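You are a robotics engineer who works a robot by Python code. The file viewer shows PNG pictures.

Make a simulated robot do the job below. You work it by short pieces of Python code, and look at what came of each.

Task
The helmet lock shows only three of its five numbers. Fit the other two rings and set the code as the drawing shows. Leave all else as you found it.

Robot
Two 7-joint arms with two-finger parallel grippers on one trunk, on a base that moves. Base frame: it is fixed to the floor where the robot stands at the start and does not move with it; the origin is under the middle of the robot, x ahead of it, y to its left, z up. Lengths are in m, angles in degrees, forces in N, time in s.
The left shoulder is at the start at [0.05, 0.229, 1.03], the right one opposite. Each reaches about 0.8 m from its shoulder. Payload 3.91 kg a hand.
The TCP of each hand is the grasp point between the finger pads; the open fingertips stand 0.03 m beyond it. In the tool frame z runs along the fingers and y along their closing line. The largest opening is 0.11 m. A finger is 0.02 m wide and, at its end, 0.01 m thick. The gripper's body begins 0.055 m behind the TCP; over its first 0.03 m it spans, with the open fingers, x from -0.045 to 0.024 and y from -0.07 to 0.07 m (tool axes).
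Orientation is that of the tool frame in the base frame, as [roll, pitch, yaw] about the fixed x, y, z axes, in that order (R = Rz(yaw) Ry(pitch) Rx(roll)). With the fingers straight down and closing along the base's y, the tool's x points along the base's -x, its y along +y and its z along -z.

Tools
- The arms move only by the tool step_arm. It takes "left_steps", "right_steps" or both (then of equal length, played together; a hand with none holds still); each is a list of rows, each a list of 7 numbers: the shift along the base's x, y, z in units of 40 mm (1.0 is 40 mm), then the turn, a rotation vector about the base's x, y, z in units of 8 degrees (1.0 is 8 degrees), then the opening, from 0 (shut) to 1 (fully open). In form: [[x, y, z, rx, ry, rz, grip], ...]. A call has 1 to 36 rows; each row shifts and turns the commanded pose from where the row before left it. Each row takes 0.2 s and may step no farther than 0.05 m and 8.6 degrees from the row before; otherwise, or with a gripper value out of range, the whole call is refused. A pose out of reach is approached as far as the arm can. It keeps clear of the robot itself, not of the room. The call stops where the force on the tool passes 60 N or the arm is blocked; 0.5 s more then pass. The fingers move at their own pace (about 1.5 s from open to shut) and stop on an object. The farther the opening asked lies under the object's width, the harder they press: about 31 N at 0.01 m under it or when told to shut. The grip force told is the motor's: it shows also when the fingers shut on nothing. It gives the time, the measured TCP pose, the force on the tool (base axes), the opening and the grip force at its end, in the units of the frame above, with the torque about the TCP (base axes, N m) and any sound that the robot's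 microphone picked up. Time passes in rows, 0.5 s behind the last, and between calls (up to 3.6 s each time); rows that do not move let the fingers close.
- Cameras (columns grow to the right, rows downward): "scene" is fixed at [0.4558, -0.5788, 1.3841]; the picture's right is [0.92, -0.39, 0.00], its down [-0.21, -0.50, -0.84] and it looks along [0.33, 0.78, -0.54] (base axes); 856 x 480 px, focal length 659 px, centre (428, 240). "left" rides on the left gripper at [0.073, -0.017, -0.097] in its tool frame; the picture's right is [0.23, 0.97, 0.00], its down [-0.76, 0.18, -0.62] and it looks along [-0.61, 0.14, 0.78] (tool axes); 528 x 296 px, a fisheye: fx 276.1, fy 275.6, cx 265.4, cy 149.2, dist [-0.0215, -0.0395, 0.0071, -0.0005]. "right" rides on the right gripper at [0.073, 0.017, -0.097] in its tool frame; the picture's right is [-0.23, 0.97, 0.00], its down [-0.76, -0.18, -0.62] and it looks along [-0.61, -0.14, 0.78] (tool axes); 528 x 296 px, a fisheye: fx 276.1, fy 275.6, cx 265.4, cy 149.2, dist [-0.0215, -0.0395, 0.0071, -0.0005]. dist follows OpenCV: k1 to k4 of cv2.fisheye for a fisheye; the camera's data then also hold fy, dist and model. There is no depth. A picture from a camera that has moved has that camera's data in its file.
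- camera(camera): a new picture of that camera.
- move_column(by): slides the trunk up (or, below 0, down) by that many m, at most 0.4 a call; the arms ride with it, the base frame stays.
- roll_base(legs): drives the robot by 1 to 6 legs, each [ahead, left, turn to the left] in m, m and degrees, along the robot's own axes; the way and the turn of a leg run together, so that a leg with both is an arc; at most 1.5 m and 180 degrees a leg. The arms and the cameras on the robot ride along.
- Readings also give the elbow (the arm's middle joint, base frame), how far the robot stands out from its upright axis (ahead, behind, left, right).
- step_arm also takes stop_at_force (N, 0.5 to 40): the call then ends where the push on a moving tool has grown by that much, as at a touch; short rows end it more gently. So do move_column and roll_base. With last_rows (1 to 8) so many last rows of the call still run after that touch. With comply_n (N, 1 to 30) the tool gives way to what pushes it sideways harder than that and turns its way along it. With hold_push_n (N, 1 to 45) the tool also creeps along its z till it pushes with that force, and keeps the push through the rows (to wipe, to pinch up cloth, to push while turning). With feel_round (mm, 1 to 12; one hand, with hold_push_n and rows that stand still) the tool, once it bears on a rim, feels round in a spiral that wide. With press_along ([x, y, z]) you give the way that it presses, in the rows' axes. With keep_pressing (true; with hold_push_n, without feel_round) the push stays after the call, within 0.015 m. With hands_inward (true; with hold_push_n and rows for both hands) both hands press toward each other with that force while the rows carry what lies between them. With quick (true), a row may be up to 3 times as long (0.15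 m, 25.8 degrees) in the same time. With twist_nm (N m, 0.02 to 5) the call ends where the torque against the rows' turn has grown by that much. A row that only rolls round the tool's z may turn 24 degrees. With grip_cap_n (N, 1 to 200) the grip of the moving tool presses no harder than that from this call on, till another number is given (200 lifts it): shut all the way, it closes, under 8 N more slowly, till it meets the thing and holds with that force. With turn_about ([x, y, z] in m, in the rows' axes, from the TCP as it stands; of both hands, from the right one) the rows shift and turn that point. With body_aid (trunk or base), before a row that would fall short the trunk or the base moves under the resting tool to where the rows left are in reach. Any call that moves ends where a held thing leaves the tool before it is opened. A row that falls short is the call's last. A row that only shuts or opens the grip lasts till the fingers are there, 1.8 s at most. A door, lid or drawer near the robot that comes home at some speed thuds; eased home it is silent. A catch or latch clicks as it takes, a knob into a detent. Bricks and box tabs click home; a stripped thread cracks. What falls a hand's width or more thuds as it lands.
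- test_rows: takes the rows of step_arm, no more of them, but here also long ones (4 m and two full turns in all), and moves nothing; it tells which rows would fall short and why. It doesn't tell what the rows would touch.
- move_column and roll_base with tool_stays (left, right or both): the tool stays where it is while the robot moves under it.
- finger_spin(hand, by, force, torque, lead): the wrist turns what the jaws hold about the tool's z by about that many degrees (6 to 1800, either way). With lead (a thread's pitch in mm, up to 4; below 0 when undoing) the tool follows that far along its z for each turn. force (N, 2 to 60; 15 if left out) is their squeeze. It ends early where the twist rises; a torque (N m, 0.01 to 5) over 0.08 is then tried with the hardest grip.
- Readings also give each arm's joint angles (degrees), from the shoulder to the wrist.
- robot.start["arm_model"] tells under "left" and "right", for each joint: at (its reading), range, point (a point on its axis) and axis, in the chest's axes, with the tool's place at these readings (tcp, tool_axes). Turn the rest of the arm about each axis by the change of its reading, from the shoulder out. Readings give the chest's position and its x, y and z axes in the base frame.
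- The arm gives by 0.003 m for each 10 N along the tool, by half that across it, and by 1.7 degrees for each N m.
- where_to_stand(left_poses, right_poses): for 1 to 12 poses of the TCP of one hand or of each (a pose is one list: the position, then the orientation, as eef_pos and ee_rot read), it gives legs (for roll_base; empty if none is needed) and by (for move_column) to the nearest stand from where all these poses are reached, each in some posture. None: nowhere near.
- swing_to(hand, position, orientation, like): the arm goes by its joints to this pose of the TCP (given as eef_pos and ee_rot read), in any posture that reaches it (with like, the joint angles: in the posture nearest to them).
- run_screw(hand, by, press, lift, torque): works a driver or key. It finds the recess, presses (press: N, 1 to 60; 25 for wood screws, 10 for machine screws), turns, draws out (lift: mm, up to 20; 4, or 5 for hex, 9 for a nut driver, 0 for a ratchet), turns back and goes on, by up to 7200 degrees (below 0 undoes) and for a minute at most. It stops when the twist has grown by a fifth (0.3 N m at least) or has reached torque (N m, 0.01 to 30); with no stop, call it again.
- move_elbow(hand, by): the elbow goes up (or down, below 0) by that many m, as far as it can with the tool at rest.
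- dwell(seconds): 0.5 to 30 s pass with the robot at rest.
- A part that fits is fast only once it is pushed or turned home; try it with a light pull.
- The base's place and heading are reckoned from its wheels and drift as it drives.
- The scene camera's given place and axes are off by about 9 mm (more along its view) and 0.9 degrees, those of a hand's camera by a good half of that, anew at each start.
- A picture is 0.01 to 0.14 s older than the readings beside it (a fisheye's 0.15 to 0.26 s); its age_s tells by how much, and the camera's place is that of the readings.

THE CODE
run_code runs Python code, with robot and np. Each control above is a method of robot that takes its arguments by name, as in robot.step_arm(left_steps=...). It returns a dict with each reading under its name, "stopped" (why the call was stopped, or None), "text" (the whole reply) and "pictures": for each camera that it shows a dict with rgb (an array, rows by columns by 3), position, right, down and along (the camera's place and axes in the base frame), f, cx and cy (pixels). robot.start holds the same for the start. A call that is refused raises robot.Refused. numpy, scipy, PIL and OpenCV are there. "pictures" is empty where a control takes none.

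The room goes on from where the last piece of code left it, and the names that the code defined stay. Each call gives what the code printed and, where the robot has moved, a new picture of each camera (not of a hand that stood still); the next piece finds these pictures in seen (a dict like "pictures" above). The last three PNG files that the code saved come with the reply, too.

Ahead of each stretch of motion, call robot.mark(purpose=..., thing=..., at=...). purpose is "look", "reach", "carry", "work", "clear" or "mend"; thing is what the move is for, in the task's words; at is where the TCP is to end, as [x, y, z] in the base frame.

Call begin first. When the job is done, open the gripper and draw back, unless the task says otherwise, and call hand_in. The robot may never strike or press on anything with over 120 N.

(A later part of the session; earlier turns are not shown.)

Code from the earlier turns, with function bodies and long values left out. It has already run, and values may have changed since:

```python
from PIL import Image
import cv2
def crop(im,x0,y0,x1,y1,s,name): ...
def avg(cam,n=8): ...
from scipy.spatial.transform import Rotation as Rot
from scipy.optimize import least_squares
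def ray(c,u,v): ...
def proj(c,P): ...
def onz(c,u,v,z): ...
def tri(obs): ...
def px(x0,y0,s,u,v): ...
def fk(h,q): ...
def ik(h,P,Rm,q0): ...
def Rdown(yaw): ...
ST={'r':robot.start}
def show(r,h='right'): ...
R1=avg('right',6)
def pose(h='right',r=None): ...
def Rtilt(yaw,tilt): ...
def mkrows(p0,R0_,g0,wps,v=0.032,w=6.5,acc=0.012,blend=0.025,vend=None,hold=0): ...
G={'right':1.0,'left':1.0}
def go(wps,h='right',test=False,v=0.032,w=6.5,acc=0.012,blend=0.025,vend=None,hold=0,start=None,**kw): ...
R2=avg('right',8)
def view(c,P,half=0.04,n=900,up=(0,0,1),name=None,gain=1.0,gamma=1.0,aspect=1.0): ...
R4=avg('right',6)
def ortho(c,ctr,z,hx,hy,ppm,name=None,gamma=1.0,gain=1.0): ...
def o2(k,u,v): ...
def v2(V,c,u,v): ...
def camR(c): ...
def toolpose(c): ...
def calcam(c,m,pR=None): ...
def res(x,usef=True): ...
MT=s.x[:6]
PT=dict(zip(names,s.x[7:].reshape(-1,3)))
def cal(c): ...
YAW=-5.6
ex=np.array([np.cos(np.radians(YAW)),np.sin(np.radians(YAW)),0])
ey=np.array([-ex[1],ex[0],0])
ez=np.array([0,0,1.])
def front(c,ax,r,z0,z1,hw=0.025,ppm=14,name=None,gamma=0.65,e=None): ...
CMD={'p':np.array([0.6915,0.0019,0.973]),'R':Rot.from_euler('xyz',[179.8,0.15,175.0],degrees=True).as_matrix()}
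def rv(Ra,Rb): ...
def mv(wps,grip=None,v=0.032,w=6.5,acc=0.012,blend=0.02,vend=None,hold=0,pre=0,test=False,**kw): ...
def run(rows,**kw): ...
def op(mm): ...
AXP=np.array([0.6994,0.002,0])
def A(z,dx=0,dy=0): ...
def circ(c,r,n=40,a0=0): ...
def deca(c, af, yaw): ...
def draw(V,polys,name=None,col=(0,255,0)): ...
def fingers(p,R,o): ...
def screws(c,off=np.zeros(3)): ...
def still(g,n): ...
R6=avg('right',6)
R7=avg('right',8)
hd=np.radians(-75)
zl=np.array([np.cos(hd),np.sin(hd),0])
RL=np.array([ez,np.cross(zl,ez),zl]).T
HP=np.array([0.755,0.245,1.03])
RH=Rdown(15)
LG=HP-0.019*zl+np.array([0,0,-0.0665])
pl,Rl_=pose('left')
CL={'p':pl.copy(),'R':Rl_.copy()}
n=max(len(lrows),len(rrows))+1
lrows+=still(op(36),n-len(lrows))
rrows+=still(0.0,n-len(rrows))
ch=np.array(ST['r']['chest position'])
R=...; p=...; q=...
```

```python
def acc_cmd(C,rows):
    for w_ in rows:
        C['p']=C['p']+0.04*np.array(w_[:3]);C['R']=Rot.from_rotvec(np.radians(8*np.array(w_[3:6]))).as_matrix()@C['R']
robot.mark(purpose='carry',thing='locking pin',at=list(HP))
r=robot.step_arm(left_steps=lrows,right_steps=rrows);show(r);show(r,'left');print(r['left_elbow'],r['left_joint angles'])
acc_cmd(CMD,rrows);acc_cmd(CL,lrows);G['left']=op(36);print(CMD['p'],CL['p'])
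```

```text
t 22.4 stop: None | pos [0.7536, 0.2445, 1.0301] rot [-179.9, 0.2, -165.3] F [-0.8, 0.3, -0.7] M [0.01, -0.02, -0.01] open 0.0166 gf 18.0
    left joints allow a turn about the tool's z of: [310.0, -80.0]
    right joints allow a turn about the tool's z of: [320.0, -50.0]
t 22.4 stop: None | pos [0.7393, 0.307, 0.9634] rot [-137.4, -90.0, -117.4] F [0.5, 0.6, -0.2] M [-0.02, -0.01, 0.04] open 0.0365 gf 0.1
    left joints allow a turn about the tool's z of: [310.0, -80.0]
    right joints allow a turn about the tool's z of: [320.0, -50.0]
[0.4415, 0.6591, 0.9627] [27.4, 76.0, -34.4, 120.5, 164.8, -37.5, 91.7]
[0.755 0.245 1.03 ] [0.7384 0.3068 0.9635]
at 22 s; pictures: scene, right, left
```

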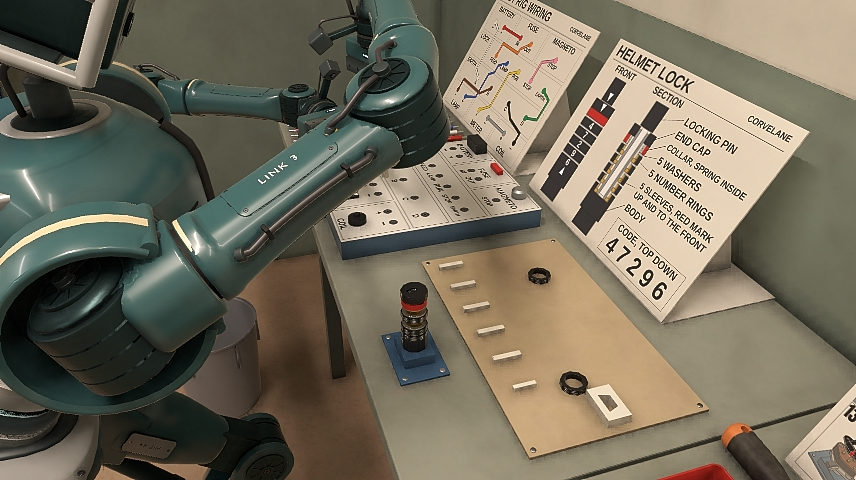

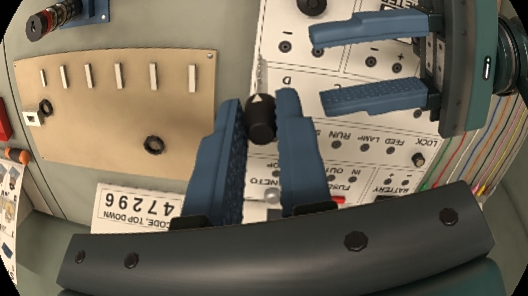

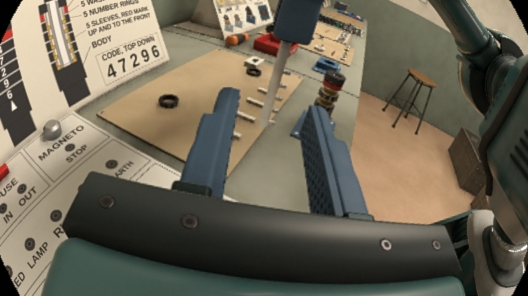

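```python
R8=avg('right',6);L8=avg('left',6)
crop(L8['rgb'],200,0,360,160,7,'a.png')
V8=view(cal(R8),HP+[0,0.02,-0.07],0.06,1100,gamma=0.7)
pl,Rl_=pose('left')
draw(V8,fingers(pl,Rl_,0.0365)+[np.array([HP+[0,0,-0.03],HP+[0,0,-0.10]]),np.array([pl,pl+0.08*zl])],'b.png');
# centre line check in left camera: project right-hand pin axis
im=np.ascontiguousarray(cv2.resize(L8['rgb'][0:200,160:400],None,fx=5,fy=5,interpolation=cv2.INTER_CUBIC))
for P in fingers(pl,Rl_,0.0365)+[np.array([HP+[0,0,-z] for z in np.linspace(0.03,0.10,8)])]:
    uv=(proj(L8,P)-[160,0]+.5)*5-.5;cv2.polylines(im,[uv.round().astype(np.int32)],False,(0,255,0),1)
Image.fromarray(im).save('c.png')
```

```text
at 22 s; pictures: a.png, b.png, c.png
```

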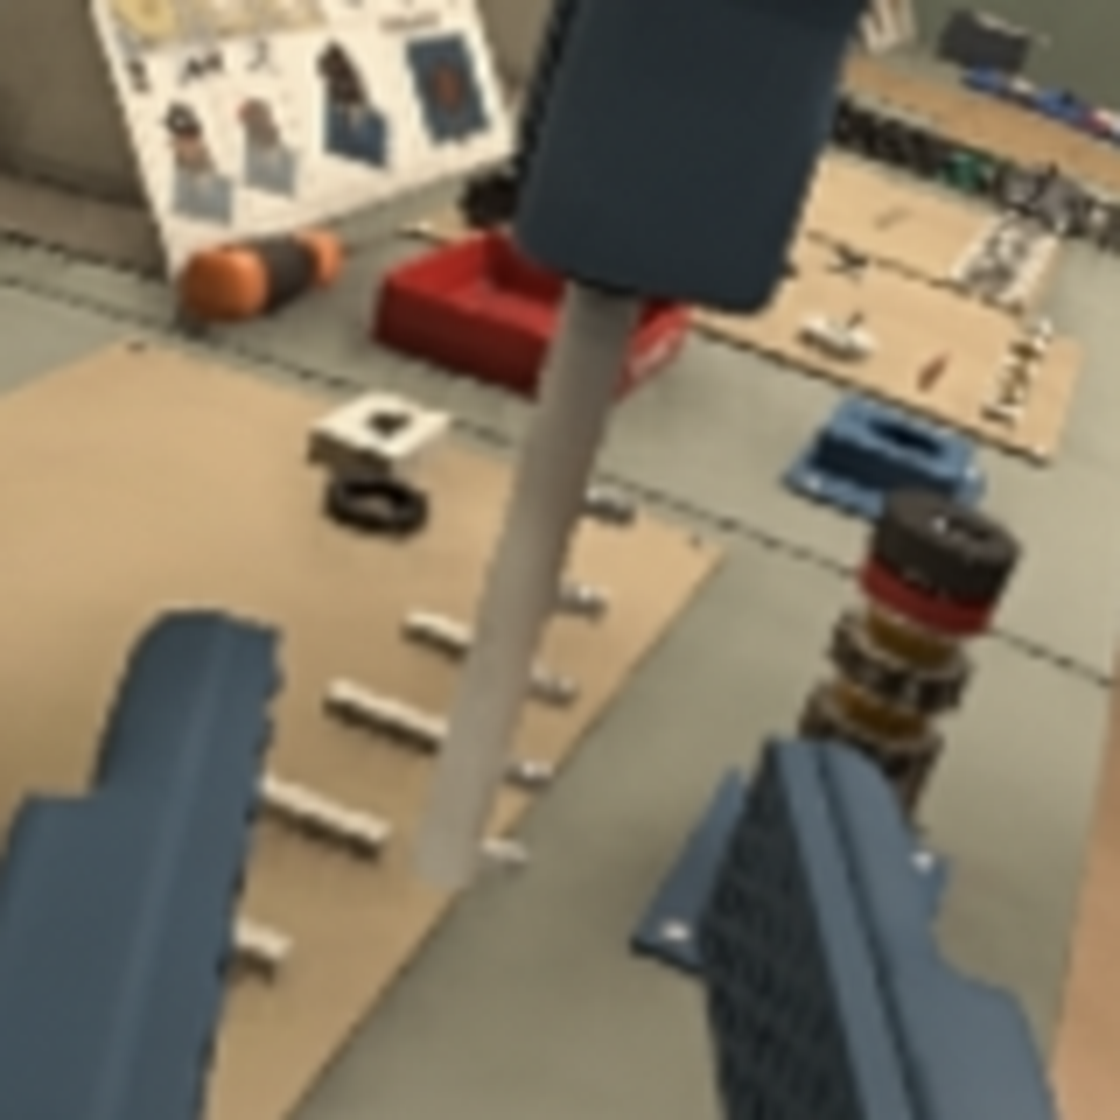

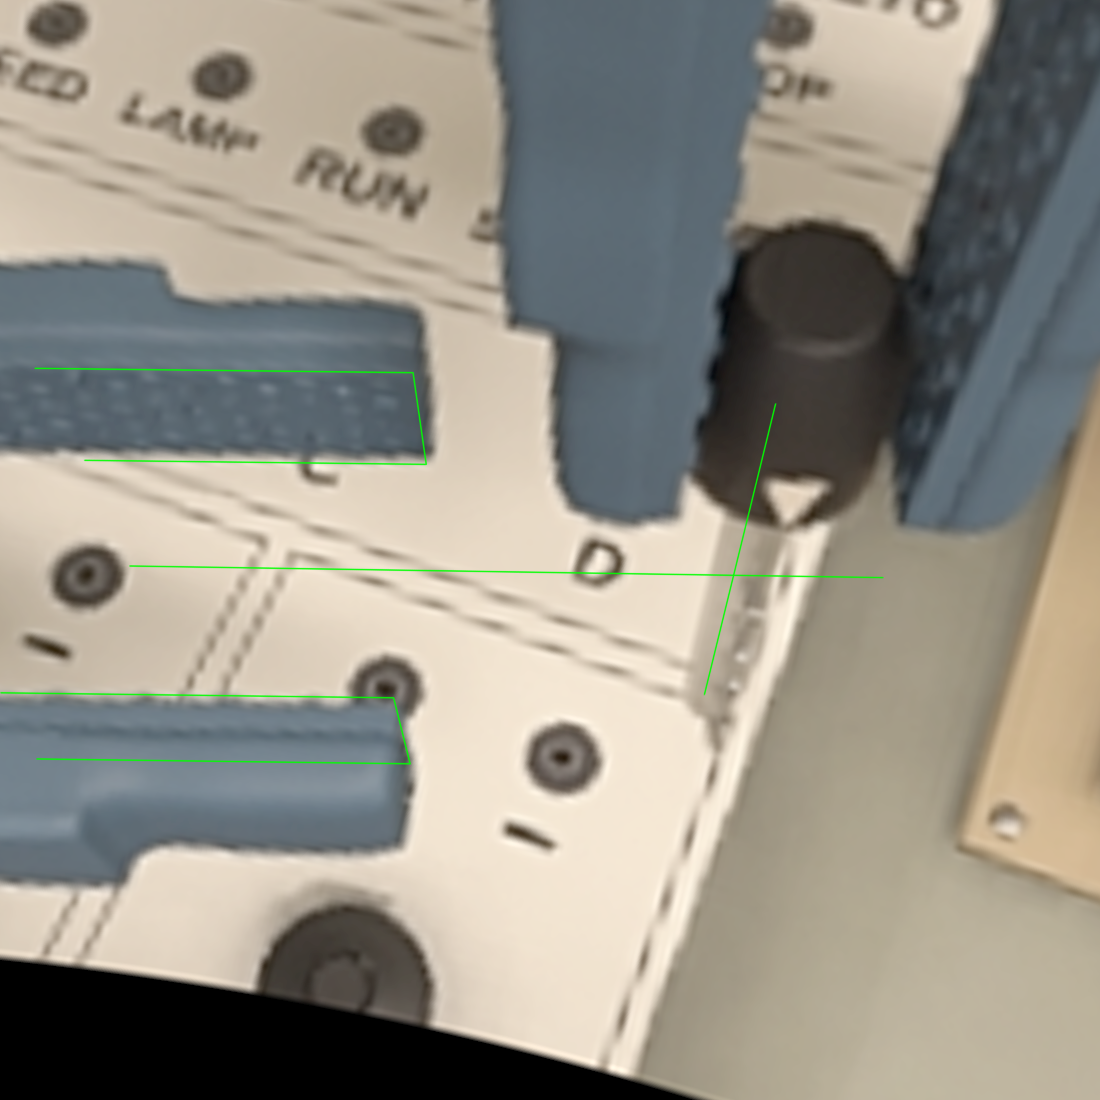

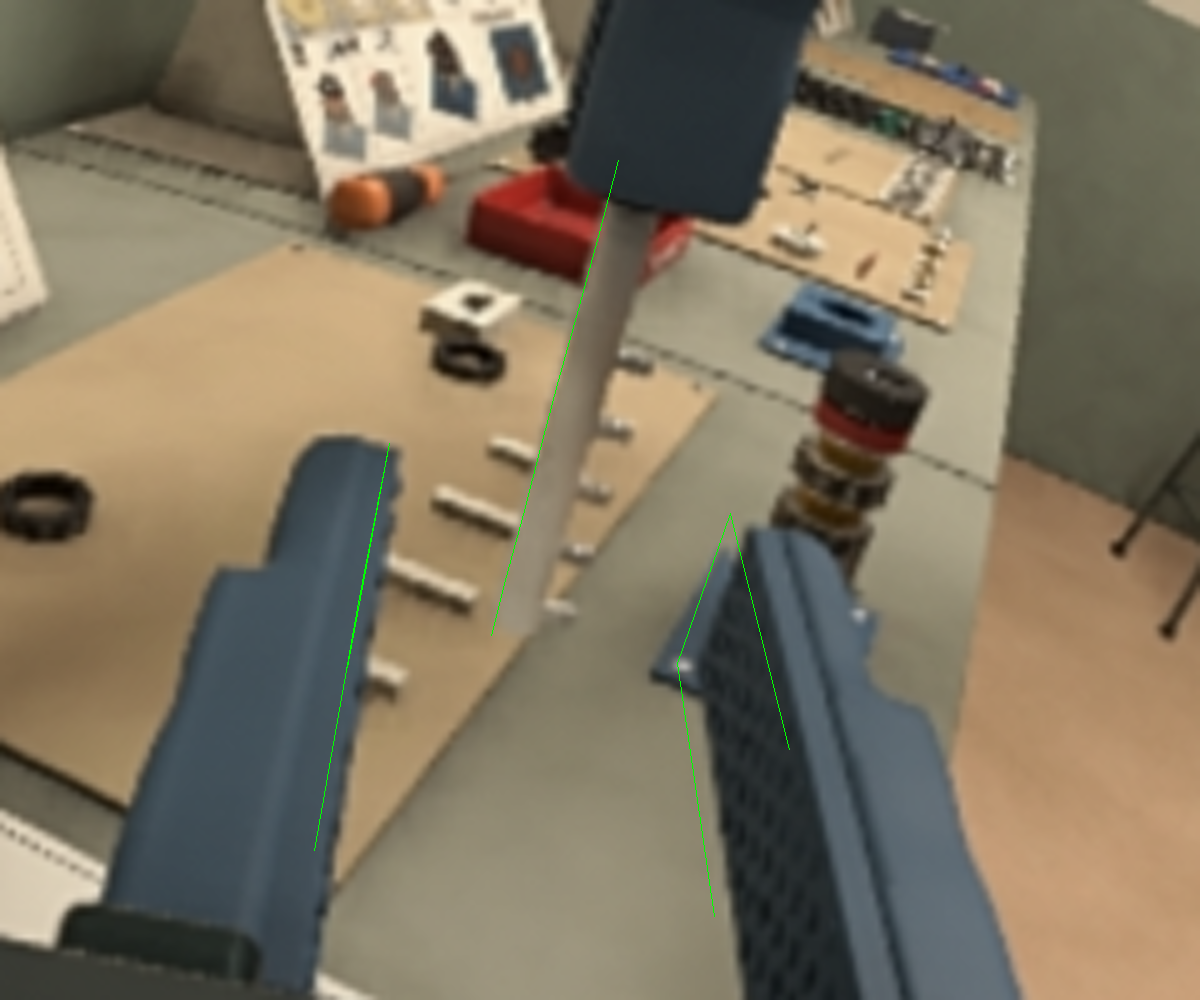

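```python
RH=Rdown(-75)
lrows=mkrows(CL['p'],CL['R'],op(30),[(LG,RL,None)],v=0.007,acc=0.004)
n=9;ang=np.array([4,9,12,13.5,13.5,13,12,9,4]);ang=ang*90/ang.sum()
rrows=[[0,0,0,0,0,float(-a/8),0.0] for a in ang]
n=max(len(lrows),len(rrows))+2
lrows+=still(op(30),n-len(lrows));rrows+=still(0.0,n-len(rrows))
print(robot.test_rows(left_steps=lrows,right_steps=rrows)['text'])
robot.mark(purpose='reach',thing='locking pin',at=list(LG))
r=robot.step_arm(left_steps=lrows,right_steps=rrows);show(r);show(r,'left')
acc_cmd(CMD,rrows);acc_cmd(CL,lrows);G['left']=op(30);print(CMD['p'],CL['p'],rv(CMD['R'],RH))
R9=avg('right',6);L9=avg('left',6)
crop(L9['rgb'],200,0,360,160,7,'a.png')
V9=view(cal(R9),HP+[0,0.0,-0.06],0.04,1100,gamma=0.7,name='b.png')
```

```text
every row is in reach
t 24.6 stop: None | pos [0.7541, 0.2447, 1.03] rot [179.9, 0.1, 104.9] F [0.1, -0.2, -0.3] M [0.02, 0.04, 0.01] open 0.0166 gf 18.5
    left joints allow a turn about the tool's z of: [310.0, -80.0]
    right joints allow a turn about the tool's z of: [230.0, -140.0]
t 24.6 stop: None | pos [0.7515, 0.2638, 0.963] rot [-132.3, -89.9, -122.7] F [1.0, -0.2, -0.2] M [0.03, -0.03, 0.01] open 0.0303 gf 0.2
    left joints allow a turn about the tool's z of: [310.0, -80.0]
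    right joints allow a turn about the tool's z of: [230.0, -140.0]
[0.755 0.245 1.03 ] [0.7501 0.2634 0.9635] [ 0. -0. -0.]
at 25 s; pictures: scene, right, left, a.png, b.png
```

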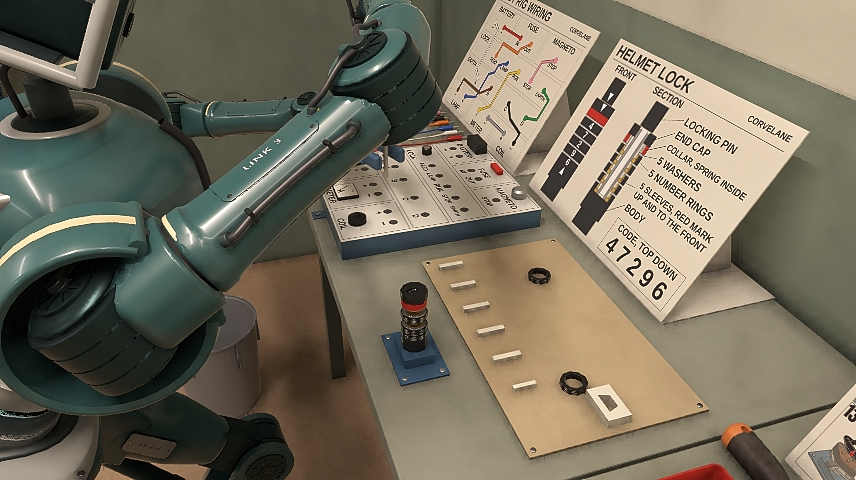

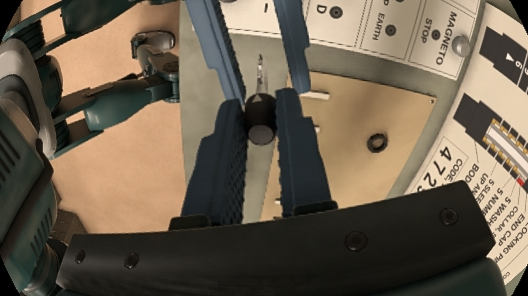

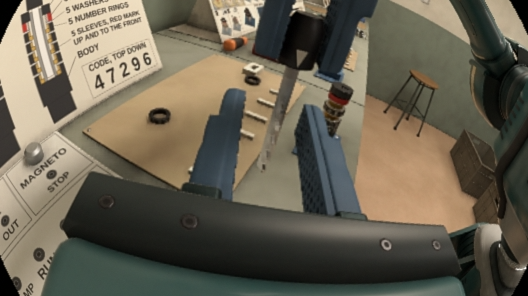

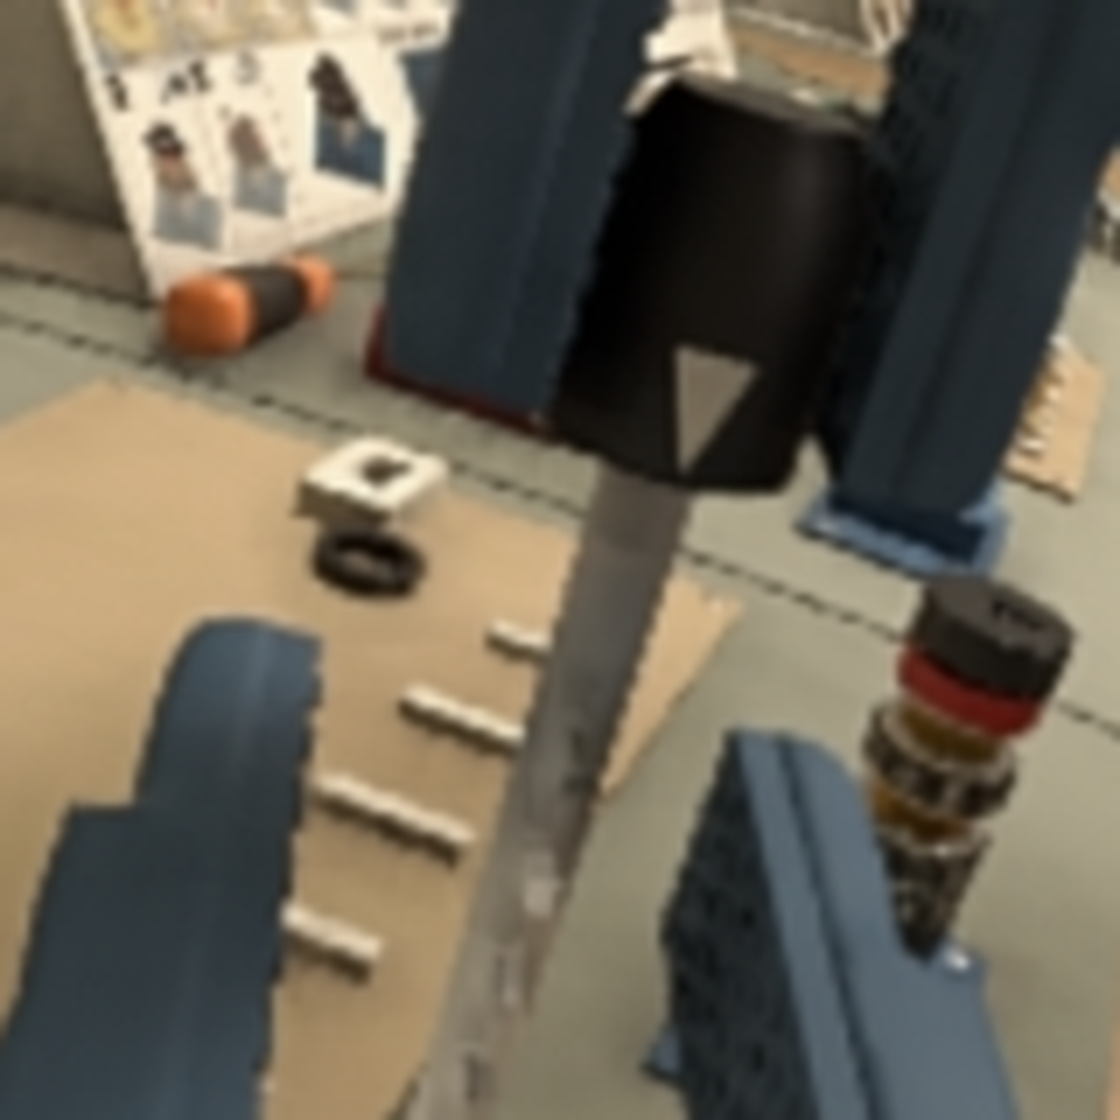

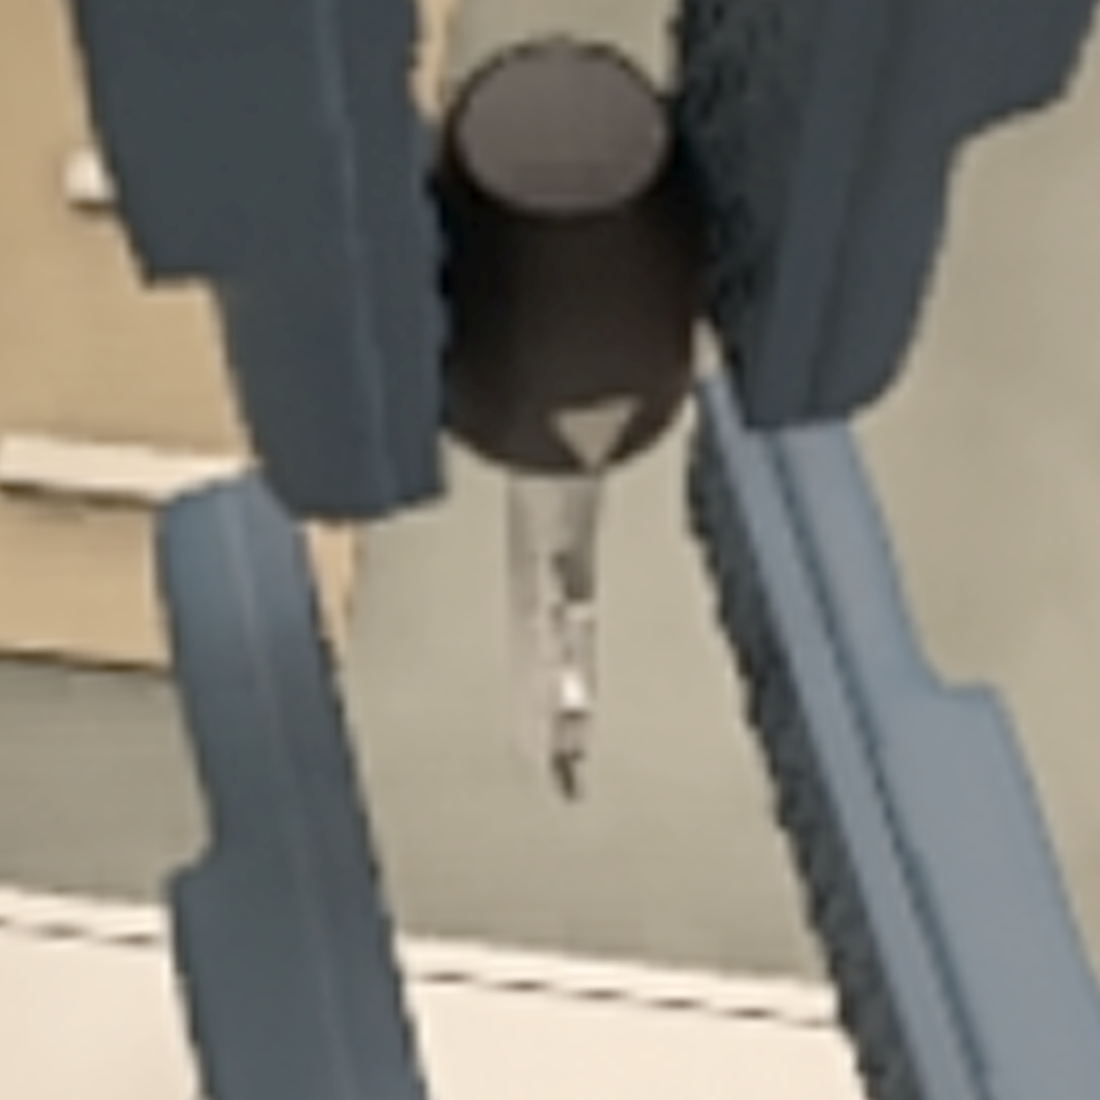

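```python
p9,Rr9=toolpose(R9)
def intool(V,u,v,zt_,p,R):
    d=ray(V,u,v);o=R.T@(V['position']-p);d=R.T@d;return o+d*(zt_-o[2])/d[2]
for n_,(u,v) in dict(La=(303,540),Lb=(428,1090),Ra=(702,390),Rb=(975,1090)).items(): print(n_,intool(V9,u,v,0.0565,p9,Rr9)*1000)
for n_,(u,v) in dict(Rlow1=(688,500),Rlow2=(893,1090)).items(): print(n_,intool(V9,u,v,0.0765,p9,Rr9)*1000)
print('pin top',intool(V9,560,130,0.0105,p9,Rr9)*1000,'finger corners',intool(V9,443,495,0.03,p9,Rr9)*1000,intool(V9,748,428,0.03,p9,Rr9)*1000)
```

```text
La [-3.0489 17.73   56.5   ]
Lb [37.1474 17.7703 56.5   ]
Ra [ -7.9585 -13.1922  56.5   ]
Rb [ 45.6669 -16.0629  56.5   ]
Rlow1 [ -8.9869 -13.6313  76.5   ]
Rlow2 [ 40.9096 -15.059   76.5   ]
pin top [-0.5151 -0.137  10.5   ] finger corners [ 9.3455  9.3136 30.    ] [ 9.3937 -9.3449 30.    ]
at 25 s; pictures: none, as the robot has not moved
```

```python
d=-0.002*np.array([0.966,0.259,0])
lrows=[[*(d/0.04),0,0,0,op(20)]]+still(0.0,5)
lrows=[[float(x) for x in w_] for w_ in lrows]
r=robot.step_arm(left_steps=lrows,grip_cap_n=20);show(r);show(r,'left');acc_cmd(CL,lrows);G['left']=0.0
R10=avg('right',4);L10=avg('left',4)
crop(L10['rgb'],200,0,360,160,7,'a.png')
```

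```text
t 26.7 stop: None | pos [0.7536, 0.2435, 1.0302] rot [179.9, 0.1, 105.0] F [-0.3, -0.3, 0.1] M [-0.03, 0.02, 0.0] open 0.0166 gf 18.4
    left joints allow a turn about the tool's z of: [310.0, -80.0]
t 26.7 stop: None | pos [0.7494, 0.2633, 0.9626] rot [-124.5, -89.9, -130.4] F [-0.1, 0.1, -0.7] M [-0.03, 0.01, 0.01] open 0.0055 gf 18.7
    left joints allow a turn about the tool's z of: [310.0, -80.0]
at 27 s; pictures: scene, left, a.png
```

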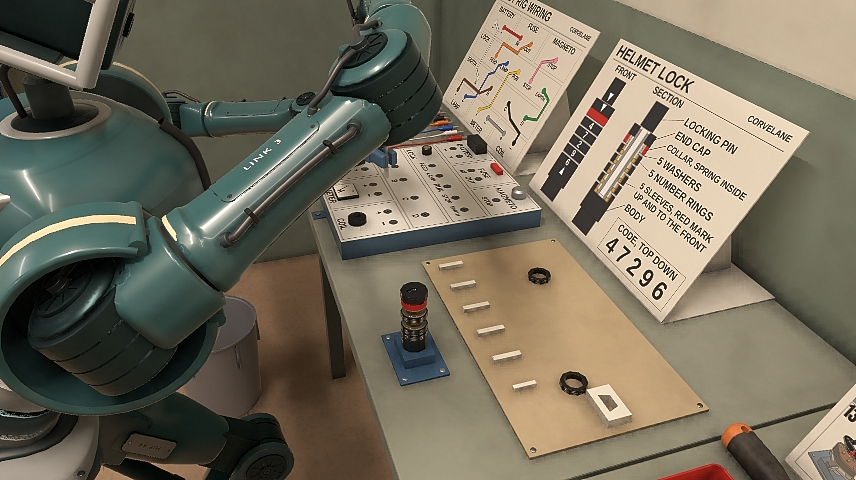

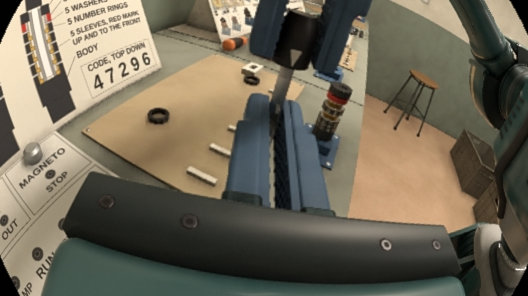

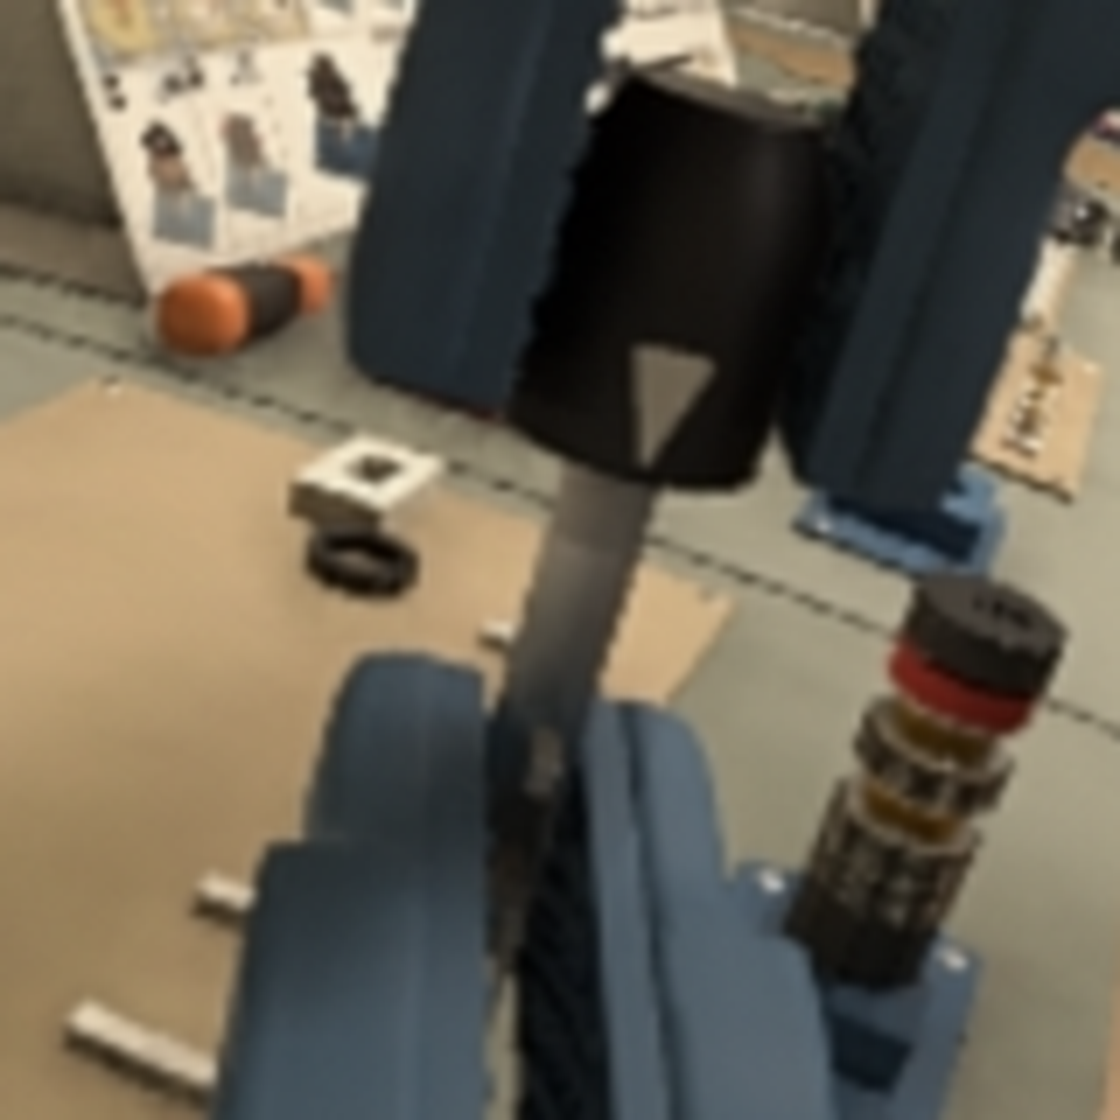

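```python
HPcmd=(CMD['p'].copy(),CMD['R'].copy());HPread=pose()
robot.mark(purpose='reach',thing='end cap',at=list(A(0.942)))
RC=Rdown(YAW-54)
r=mv([(HP+0.05*zl+[0,0,0.003],None,None),(A(0.985)+[0.005,0.03,0],RC,None),(A(0.962),None,None),(A(0.942),None,None)],grip=op(44),pre=2,hold=2,vend=0.006)
R11=avg('right',8);L11=avg('left',6)
V11=view(cal(R11),A(0.90),0.025,1100,name='a.png',gamma=0.6)
```

```text
t 30.7 stop: None | pos [0.6978, 0.0001, 0.9405] rot [180.0, -0.2, 120.5] F [-0.2, -1.1, 0.0] M [0.0, 0.0, 0.0] open 0.0435 gf 0.1
    right joints allow a turn about the tool's z of: [240.0, -130.0]
   cmd [0.6994 0.002  0.942 ] read-cmd mm [-1.6 -1.9 -1.5] [0.17 0.1  0.1 ] cam-cmd [-1.6 -1.9 -1.5] [0.17 0.1  0.1 ]
at 31 s; pictures: scene, right, left, a.png
```

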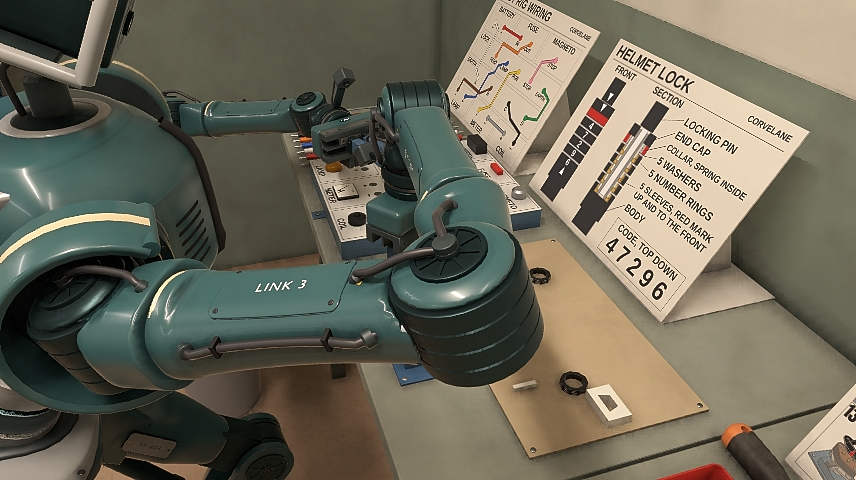

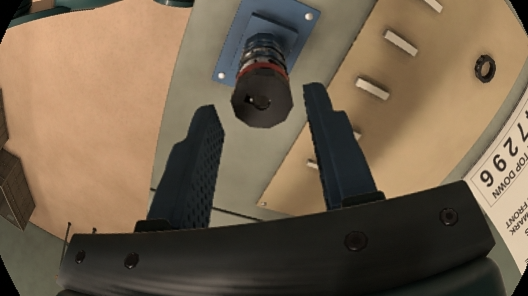

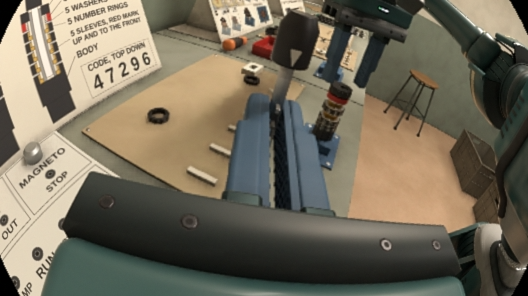

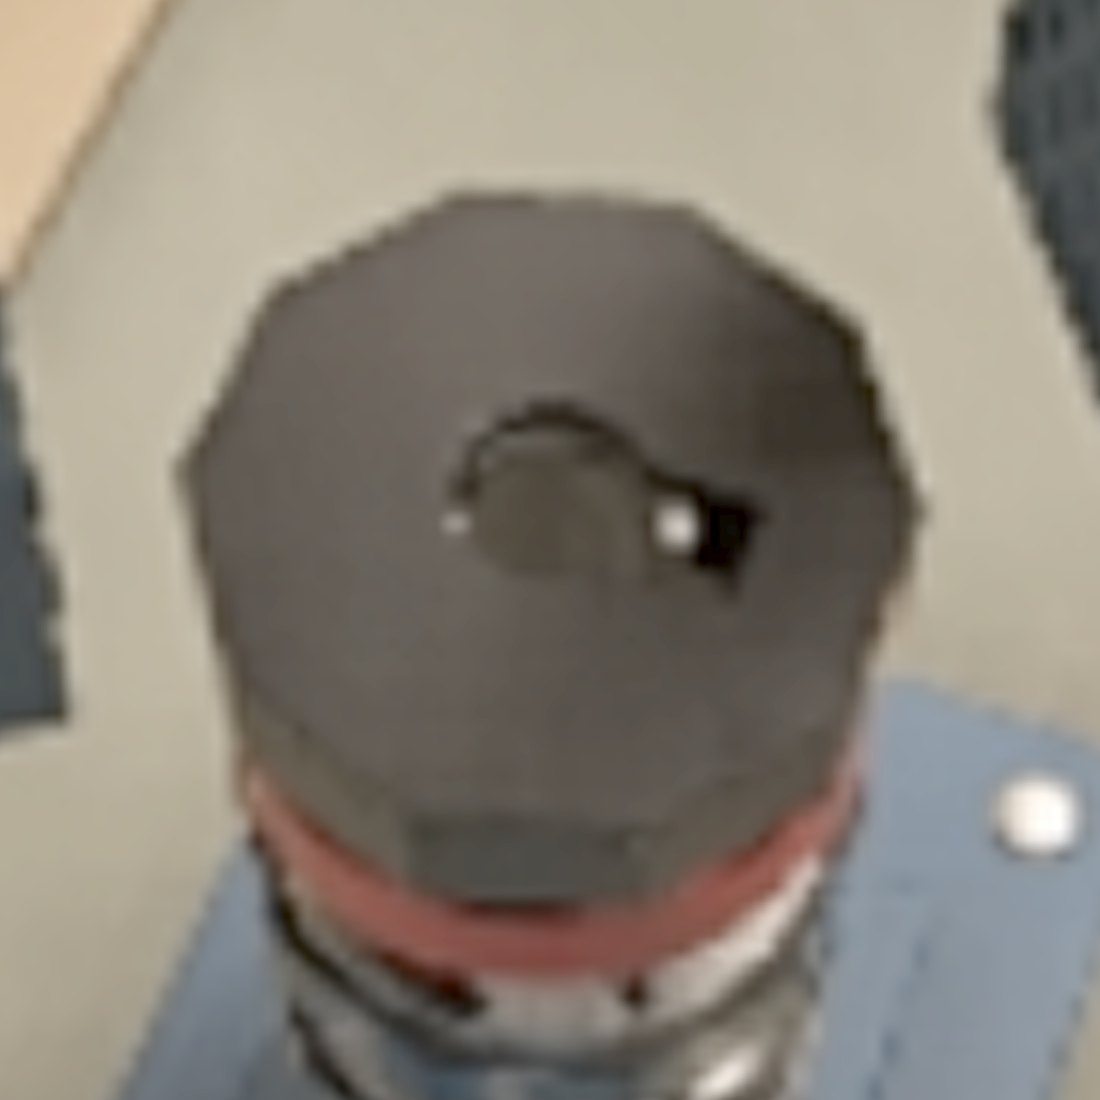

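```python
R11=avg('right',8)
def rib(c,P,L=0.038,W=0.008):
    P=np.array(P,float)
    for it in range(3):
        gu,gv=np.meshgrid(np.arange(-L/2-.004,L/2+.004,.00025),np.arange(-W/2-.004,W/2+.004,.00025))
        Q=P+gu[...,None]*ex+gv[...,None]*ey;uv=proj(c,Q).astype(np.float32)
        if uv[...,0].min()<3 or uv[...,0].max()>524 or uv[...,1].min()<3: return None
        im=cv2.remap(c['rgb'].astype(np.float32),uv[...,0],uv[...,1],cv2.INTER_LINEAR)
        border=np.r_[im[0],im[-1],im[:,0],im[:,-1]]
        if ((border[:,0]<border[:,2]*1.12)|(border[:,0]<55)).mean()>0.03: return None
        b=im[...,2];top=np.percentile(b,88);bg=np.median(border[:,2])
        if top-bg<25: return None
        wv=np.clip(((b-bg)/(top-bg)-0.45)/0.3,0,1)
        P=(wv[...,None]*Q).sum((0,1))/wv.sum()
    return P
r3=(PT['r3b']+PT['r3f'])/2+[-0.0009,0.0005,0]
RIB={i:r3+(3-i)*0.0527*ey for i in range(1,7)}
VW={'1':R1,'2':R2,'4':R4,'6':R6,'7':R7,'8':R8,'9':R9,'11':R11}
obs2=[]
for k,c in VW.items():
    cc=cal(c);off=np.zeros(3) if k in '12' else np.array([-0.0009,0.0005,0])
    if k=='11' and False: continue
    sc=screws(cc,off if k not in('1','2') else np.zeros(3));got=[]
    for n,P in sc.items():
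        if np.linalg.norm((P-PT[n]-off)[:2])<0.004: obs2.append((k,n,proj(cc,P)));got.append((n,((P-PT[n]-off)[:2]*1000).round(1).tolist()))
    for i in RIB:
        P0=RIB[i]-off*0+(np.array([0.0009,-0.0005,0]) if k in ('1','2') else 0)
        P=rib(cc,P0,*((0.028,0.006) if i==6 else (0.038,0.008)))
        if P is not None and np.linalg.norm(P-P0)<0.005: obs2.append((k,'rib%d'%i,proj(cc,P)));got.append((i,((P-P0)[:2]*1000).round(1).tolist()))
    print(k,got)
```

```text
1 [('bl', [-0.1, -0.1]), ('fl', [-0.1, 0.5]), ('fr', [0.0, -0.2]), (3, [0.7, 0.1]), (5, [-0.0, -0.1]), (6, [-0.3, -0.1])]
2 [('bl', [-0.2, 0.1]), ('br', [0.1, 0.3]), (1, [0.7, 1.1]), (3, [-0.0, 0.5]), (6, [-2.6, 1.6])]
4 [('bl', [-0.1, 0.1]), ('br', [0.2, 0.1]), ('fl', [0.1, 0.5]), ('fr', [0.5, 0.0]), (3, [1.4, 0.2]), (4, [-1.2, 0.3]), (5, [-2.0, 0.3]), (6, [-3.0, 0.5])]
6 [('bl', [0.4, 0.2]), ('br', [0.4, 0.8]), ('fl', [0.7, 0.6]), ('fr', [0.9, 0.7]), (1, [1.2, 0.5]), (2, [0.9, 0.4]), (3, [0.7, 0.2])]
7 [('bl', [0.6, 0.6]), ('br', [1.0, 1.0]), ('fr', [1.1, 0.5]), (1, [0.2, 1.3]), (2, [0.6, 1.1]), (3, [0.6, 0.9])]
8 [(1, [-0.0, 1.6]), (2, [-0.6, 2.0]), (3, [-0.8, 2.4]), (4, [-1.4, 2.9]), (5, [-1.2, 3.4]), (6, [-1.4, 4.3])]
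9 []
11 [('bl', [0.4, -0.5]), ('fr', [0.9, -0.9]), (3, [0.6, -0.0]), (4, [-1.4, -0.2])]
at 31 s; pictures: none, as the robot has not moved
```

```python
from scipy.ndimage import map_coordinates, gaussian_filter
def edge_meas(c,P,N,rad=2.5,sign=0,chan=None,sm=0.6):
    """P: 3D points, N: 3D outward normals. returns image edge points, normals, strength"""
    im=c['rgb'].astype(float)
    g=(im@np.array(chan)) if chan is not None else im.mean(2)
    g=gaussian_filter(g,sm)
    uv=proj(c,P);T=np.cross(ez if N.ndim==2 else ez,N)
    t=proj(c,P+1e-4*T)-uv;t/=np.linalg.norm(t,axis=1)[:,None]
    n=np.c_[t[:,1],-t[:,0]];n*=np.sign(((proj(c,P+1e-4*N)-uv)*n).sum(1))[:,None]
    s=np.arange(-rad-.5,rad+.51,.1)
    X=uv[:,None,:]+s[None,:,None]*n[:,None,:]
    v=map_coordinates(g,[X[...,1],X[...,0]],order=3,mode='nearest')
    d=(v[:,10:]-v[:,:-10]);sc=s[5:-5]
    d=np.abs(d) if sign==0 else d*sign
    j=d.argmax(1);st=d.max(1)*((j>0)&(j<len(sc)-1))
    return uv+sc[j][:,None]*n,n,st
def deca_pts(c,af,yaw,faces=range(10),m=5,span=0.7):
    P=[];N=[]
    for k in faces:
        a=np.radians(yaw+36*k);n=np.array([np.cos(a),np.sin(a),0]);t=np.array([-n[1],n[0],0])
        for s in np.linspace(-span,span,m): P.append(np.asarray(c)+n*af/2+t*s*af/2*np.tan(np.radians(18)));N.append(n)
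    return np.array(P),np.array(N)
def circ_pts(c,d,a0=0,a1=360,m=40):
    a=np.radians(np.linspace(a0,a1,m));N=np.c_[np.cos(a),np.sin(a),0*a];return np.asarray(c)+N*d/2,N
def efit(c,model,x0,scale,prior=None,rads=(3,2,1.5,1.5),minst=6,verbose=True):
    """model(x)-> list of (P,N,sign,chan)"""
    x=np.array(x0,float);x0=x.copy();scale=np.array(scale,float)
    for rad in rads:
        M=[edge_meas(c,P,N,rad,sg,ch) for P,N,sg,ch in model(x)]
        E=np.concatenate([m[0] for m in M]);n=np.concatenate([m[1] for m in M]);w=np.clip((np.concatenate([m[2] for m in M])-minst)/6,0,1)
        def f(x):
            P=np.concatenate([m[0] for m in model(x)])
            r=((proj(c,P)-E)*n).sum(1)*w
            return np.r_[r,(x-x0)/np.array(prior)*0.3] if prior is not None else r
        s=least_squares(f,x,x_scale=scale,loss='soft_l1',f_scale=0.3);x=s.x
    r=s.fun[:len(w)][w>0.5]
    if verbose: print('  used',(w>0.5).sum(),'/',len(w),'med|r|',np.median(np.abs(r)).round(2))
    return x
def intoolcam(c): return calcam(c,MT,(np.zeros(3),np.eye(3)))
def fitcap(c,z,faces,yaw0,af=None,c0=None):
    cc=cal(c);c0=AXP if c0 is None else c0
    def model(x): return [(*deca_pts([x[0],x[1],z],af or x[3],x[2],faces),1,None)]
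    return efit(cc,model,[c0[0],c0[1],yaw0,0.0315],[1e-3,1e-3,1,1e-3],prior=[.01,.01,20,.005])
x=fitcap(R11,0.9038,[-4,-3,-2,-1,0,1],YAW);print(x)
p,R=toolpose(R11);print(p,pose()[0],R.T@(np.r_[x[:2],0.9038]-p)*1000)
x7=fitcap(R7,0.9038,[-3,-2,-1,1,2,3],YAW);print(x7,toolpose(R7)[0])
V11=view(cal(R11),A(0.90),0.025,1100,gamma=0.6)
draw(V11,[deca([x[0],x[1],0.9038],x[3],x[2]),deca([x[0],x[1],0.8938],x[3],x[2]),circ([x[0],x[1],0.9038],0.004)]+fingers(p,R,0.0435),'a.png');
```

```text
used 30 / 30 med|r| 0.1
[ 0.6997  0.0011 -5.996   0.0319]
[0.6996 0.001  0.9422] [0.6978 0.0001 0.9405] [-0.2346  0.1741 38.3569]
  used 29 / 30 med|r| 0.12
[ 0.7002  0.0026 -6.2838  0.0316] [0.6994 0.0022 1.0205]
at 31 s; pictures: a.png
```

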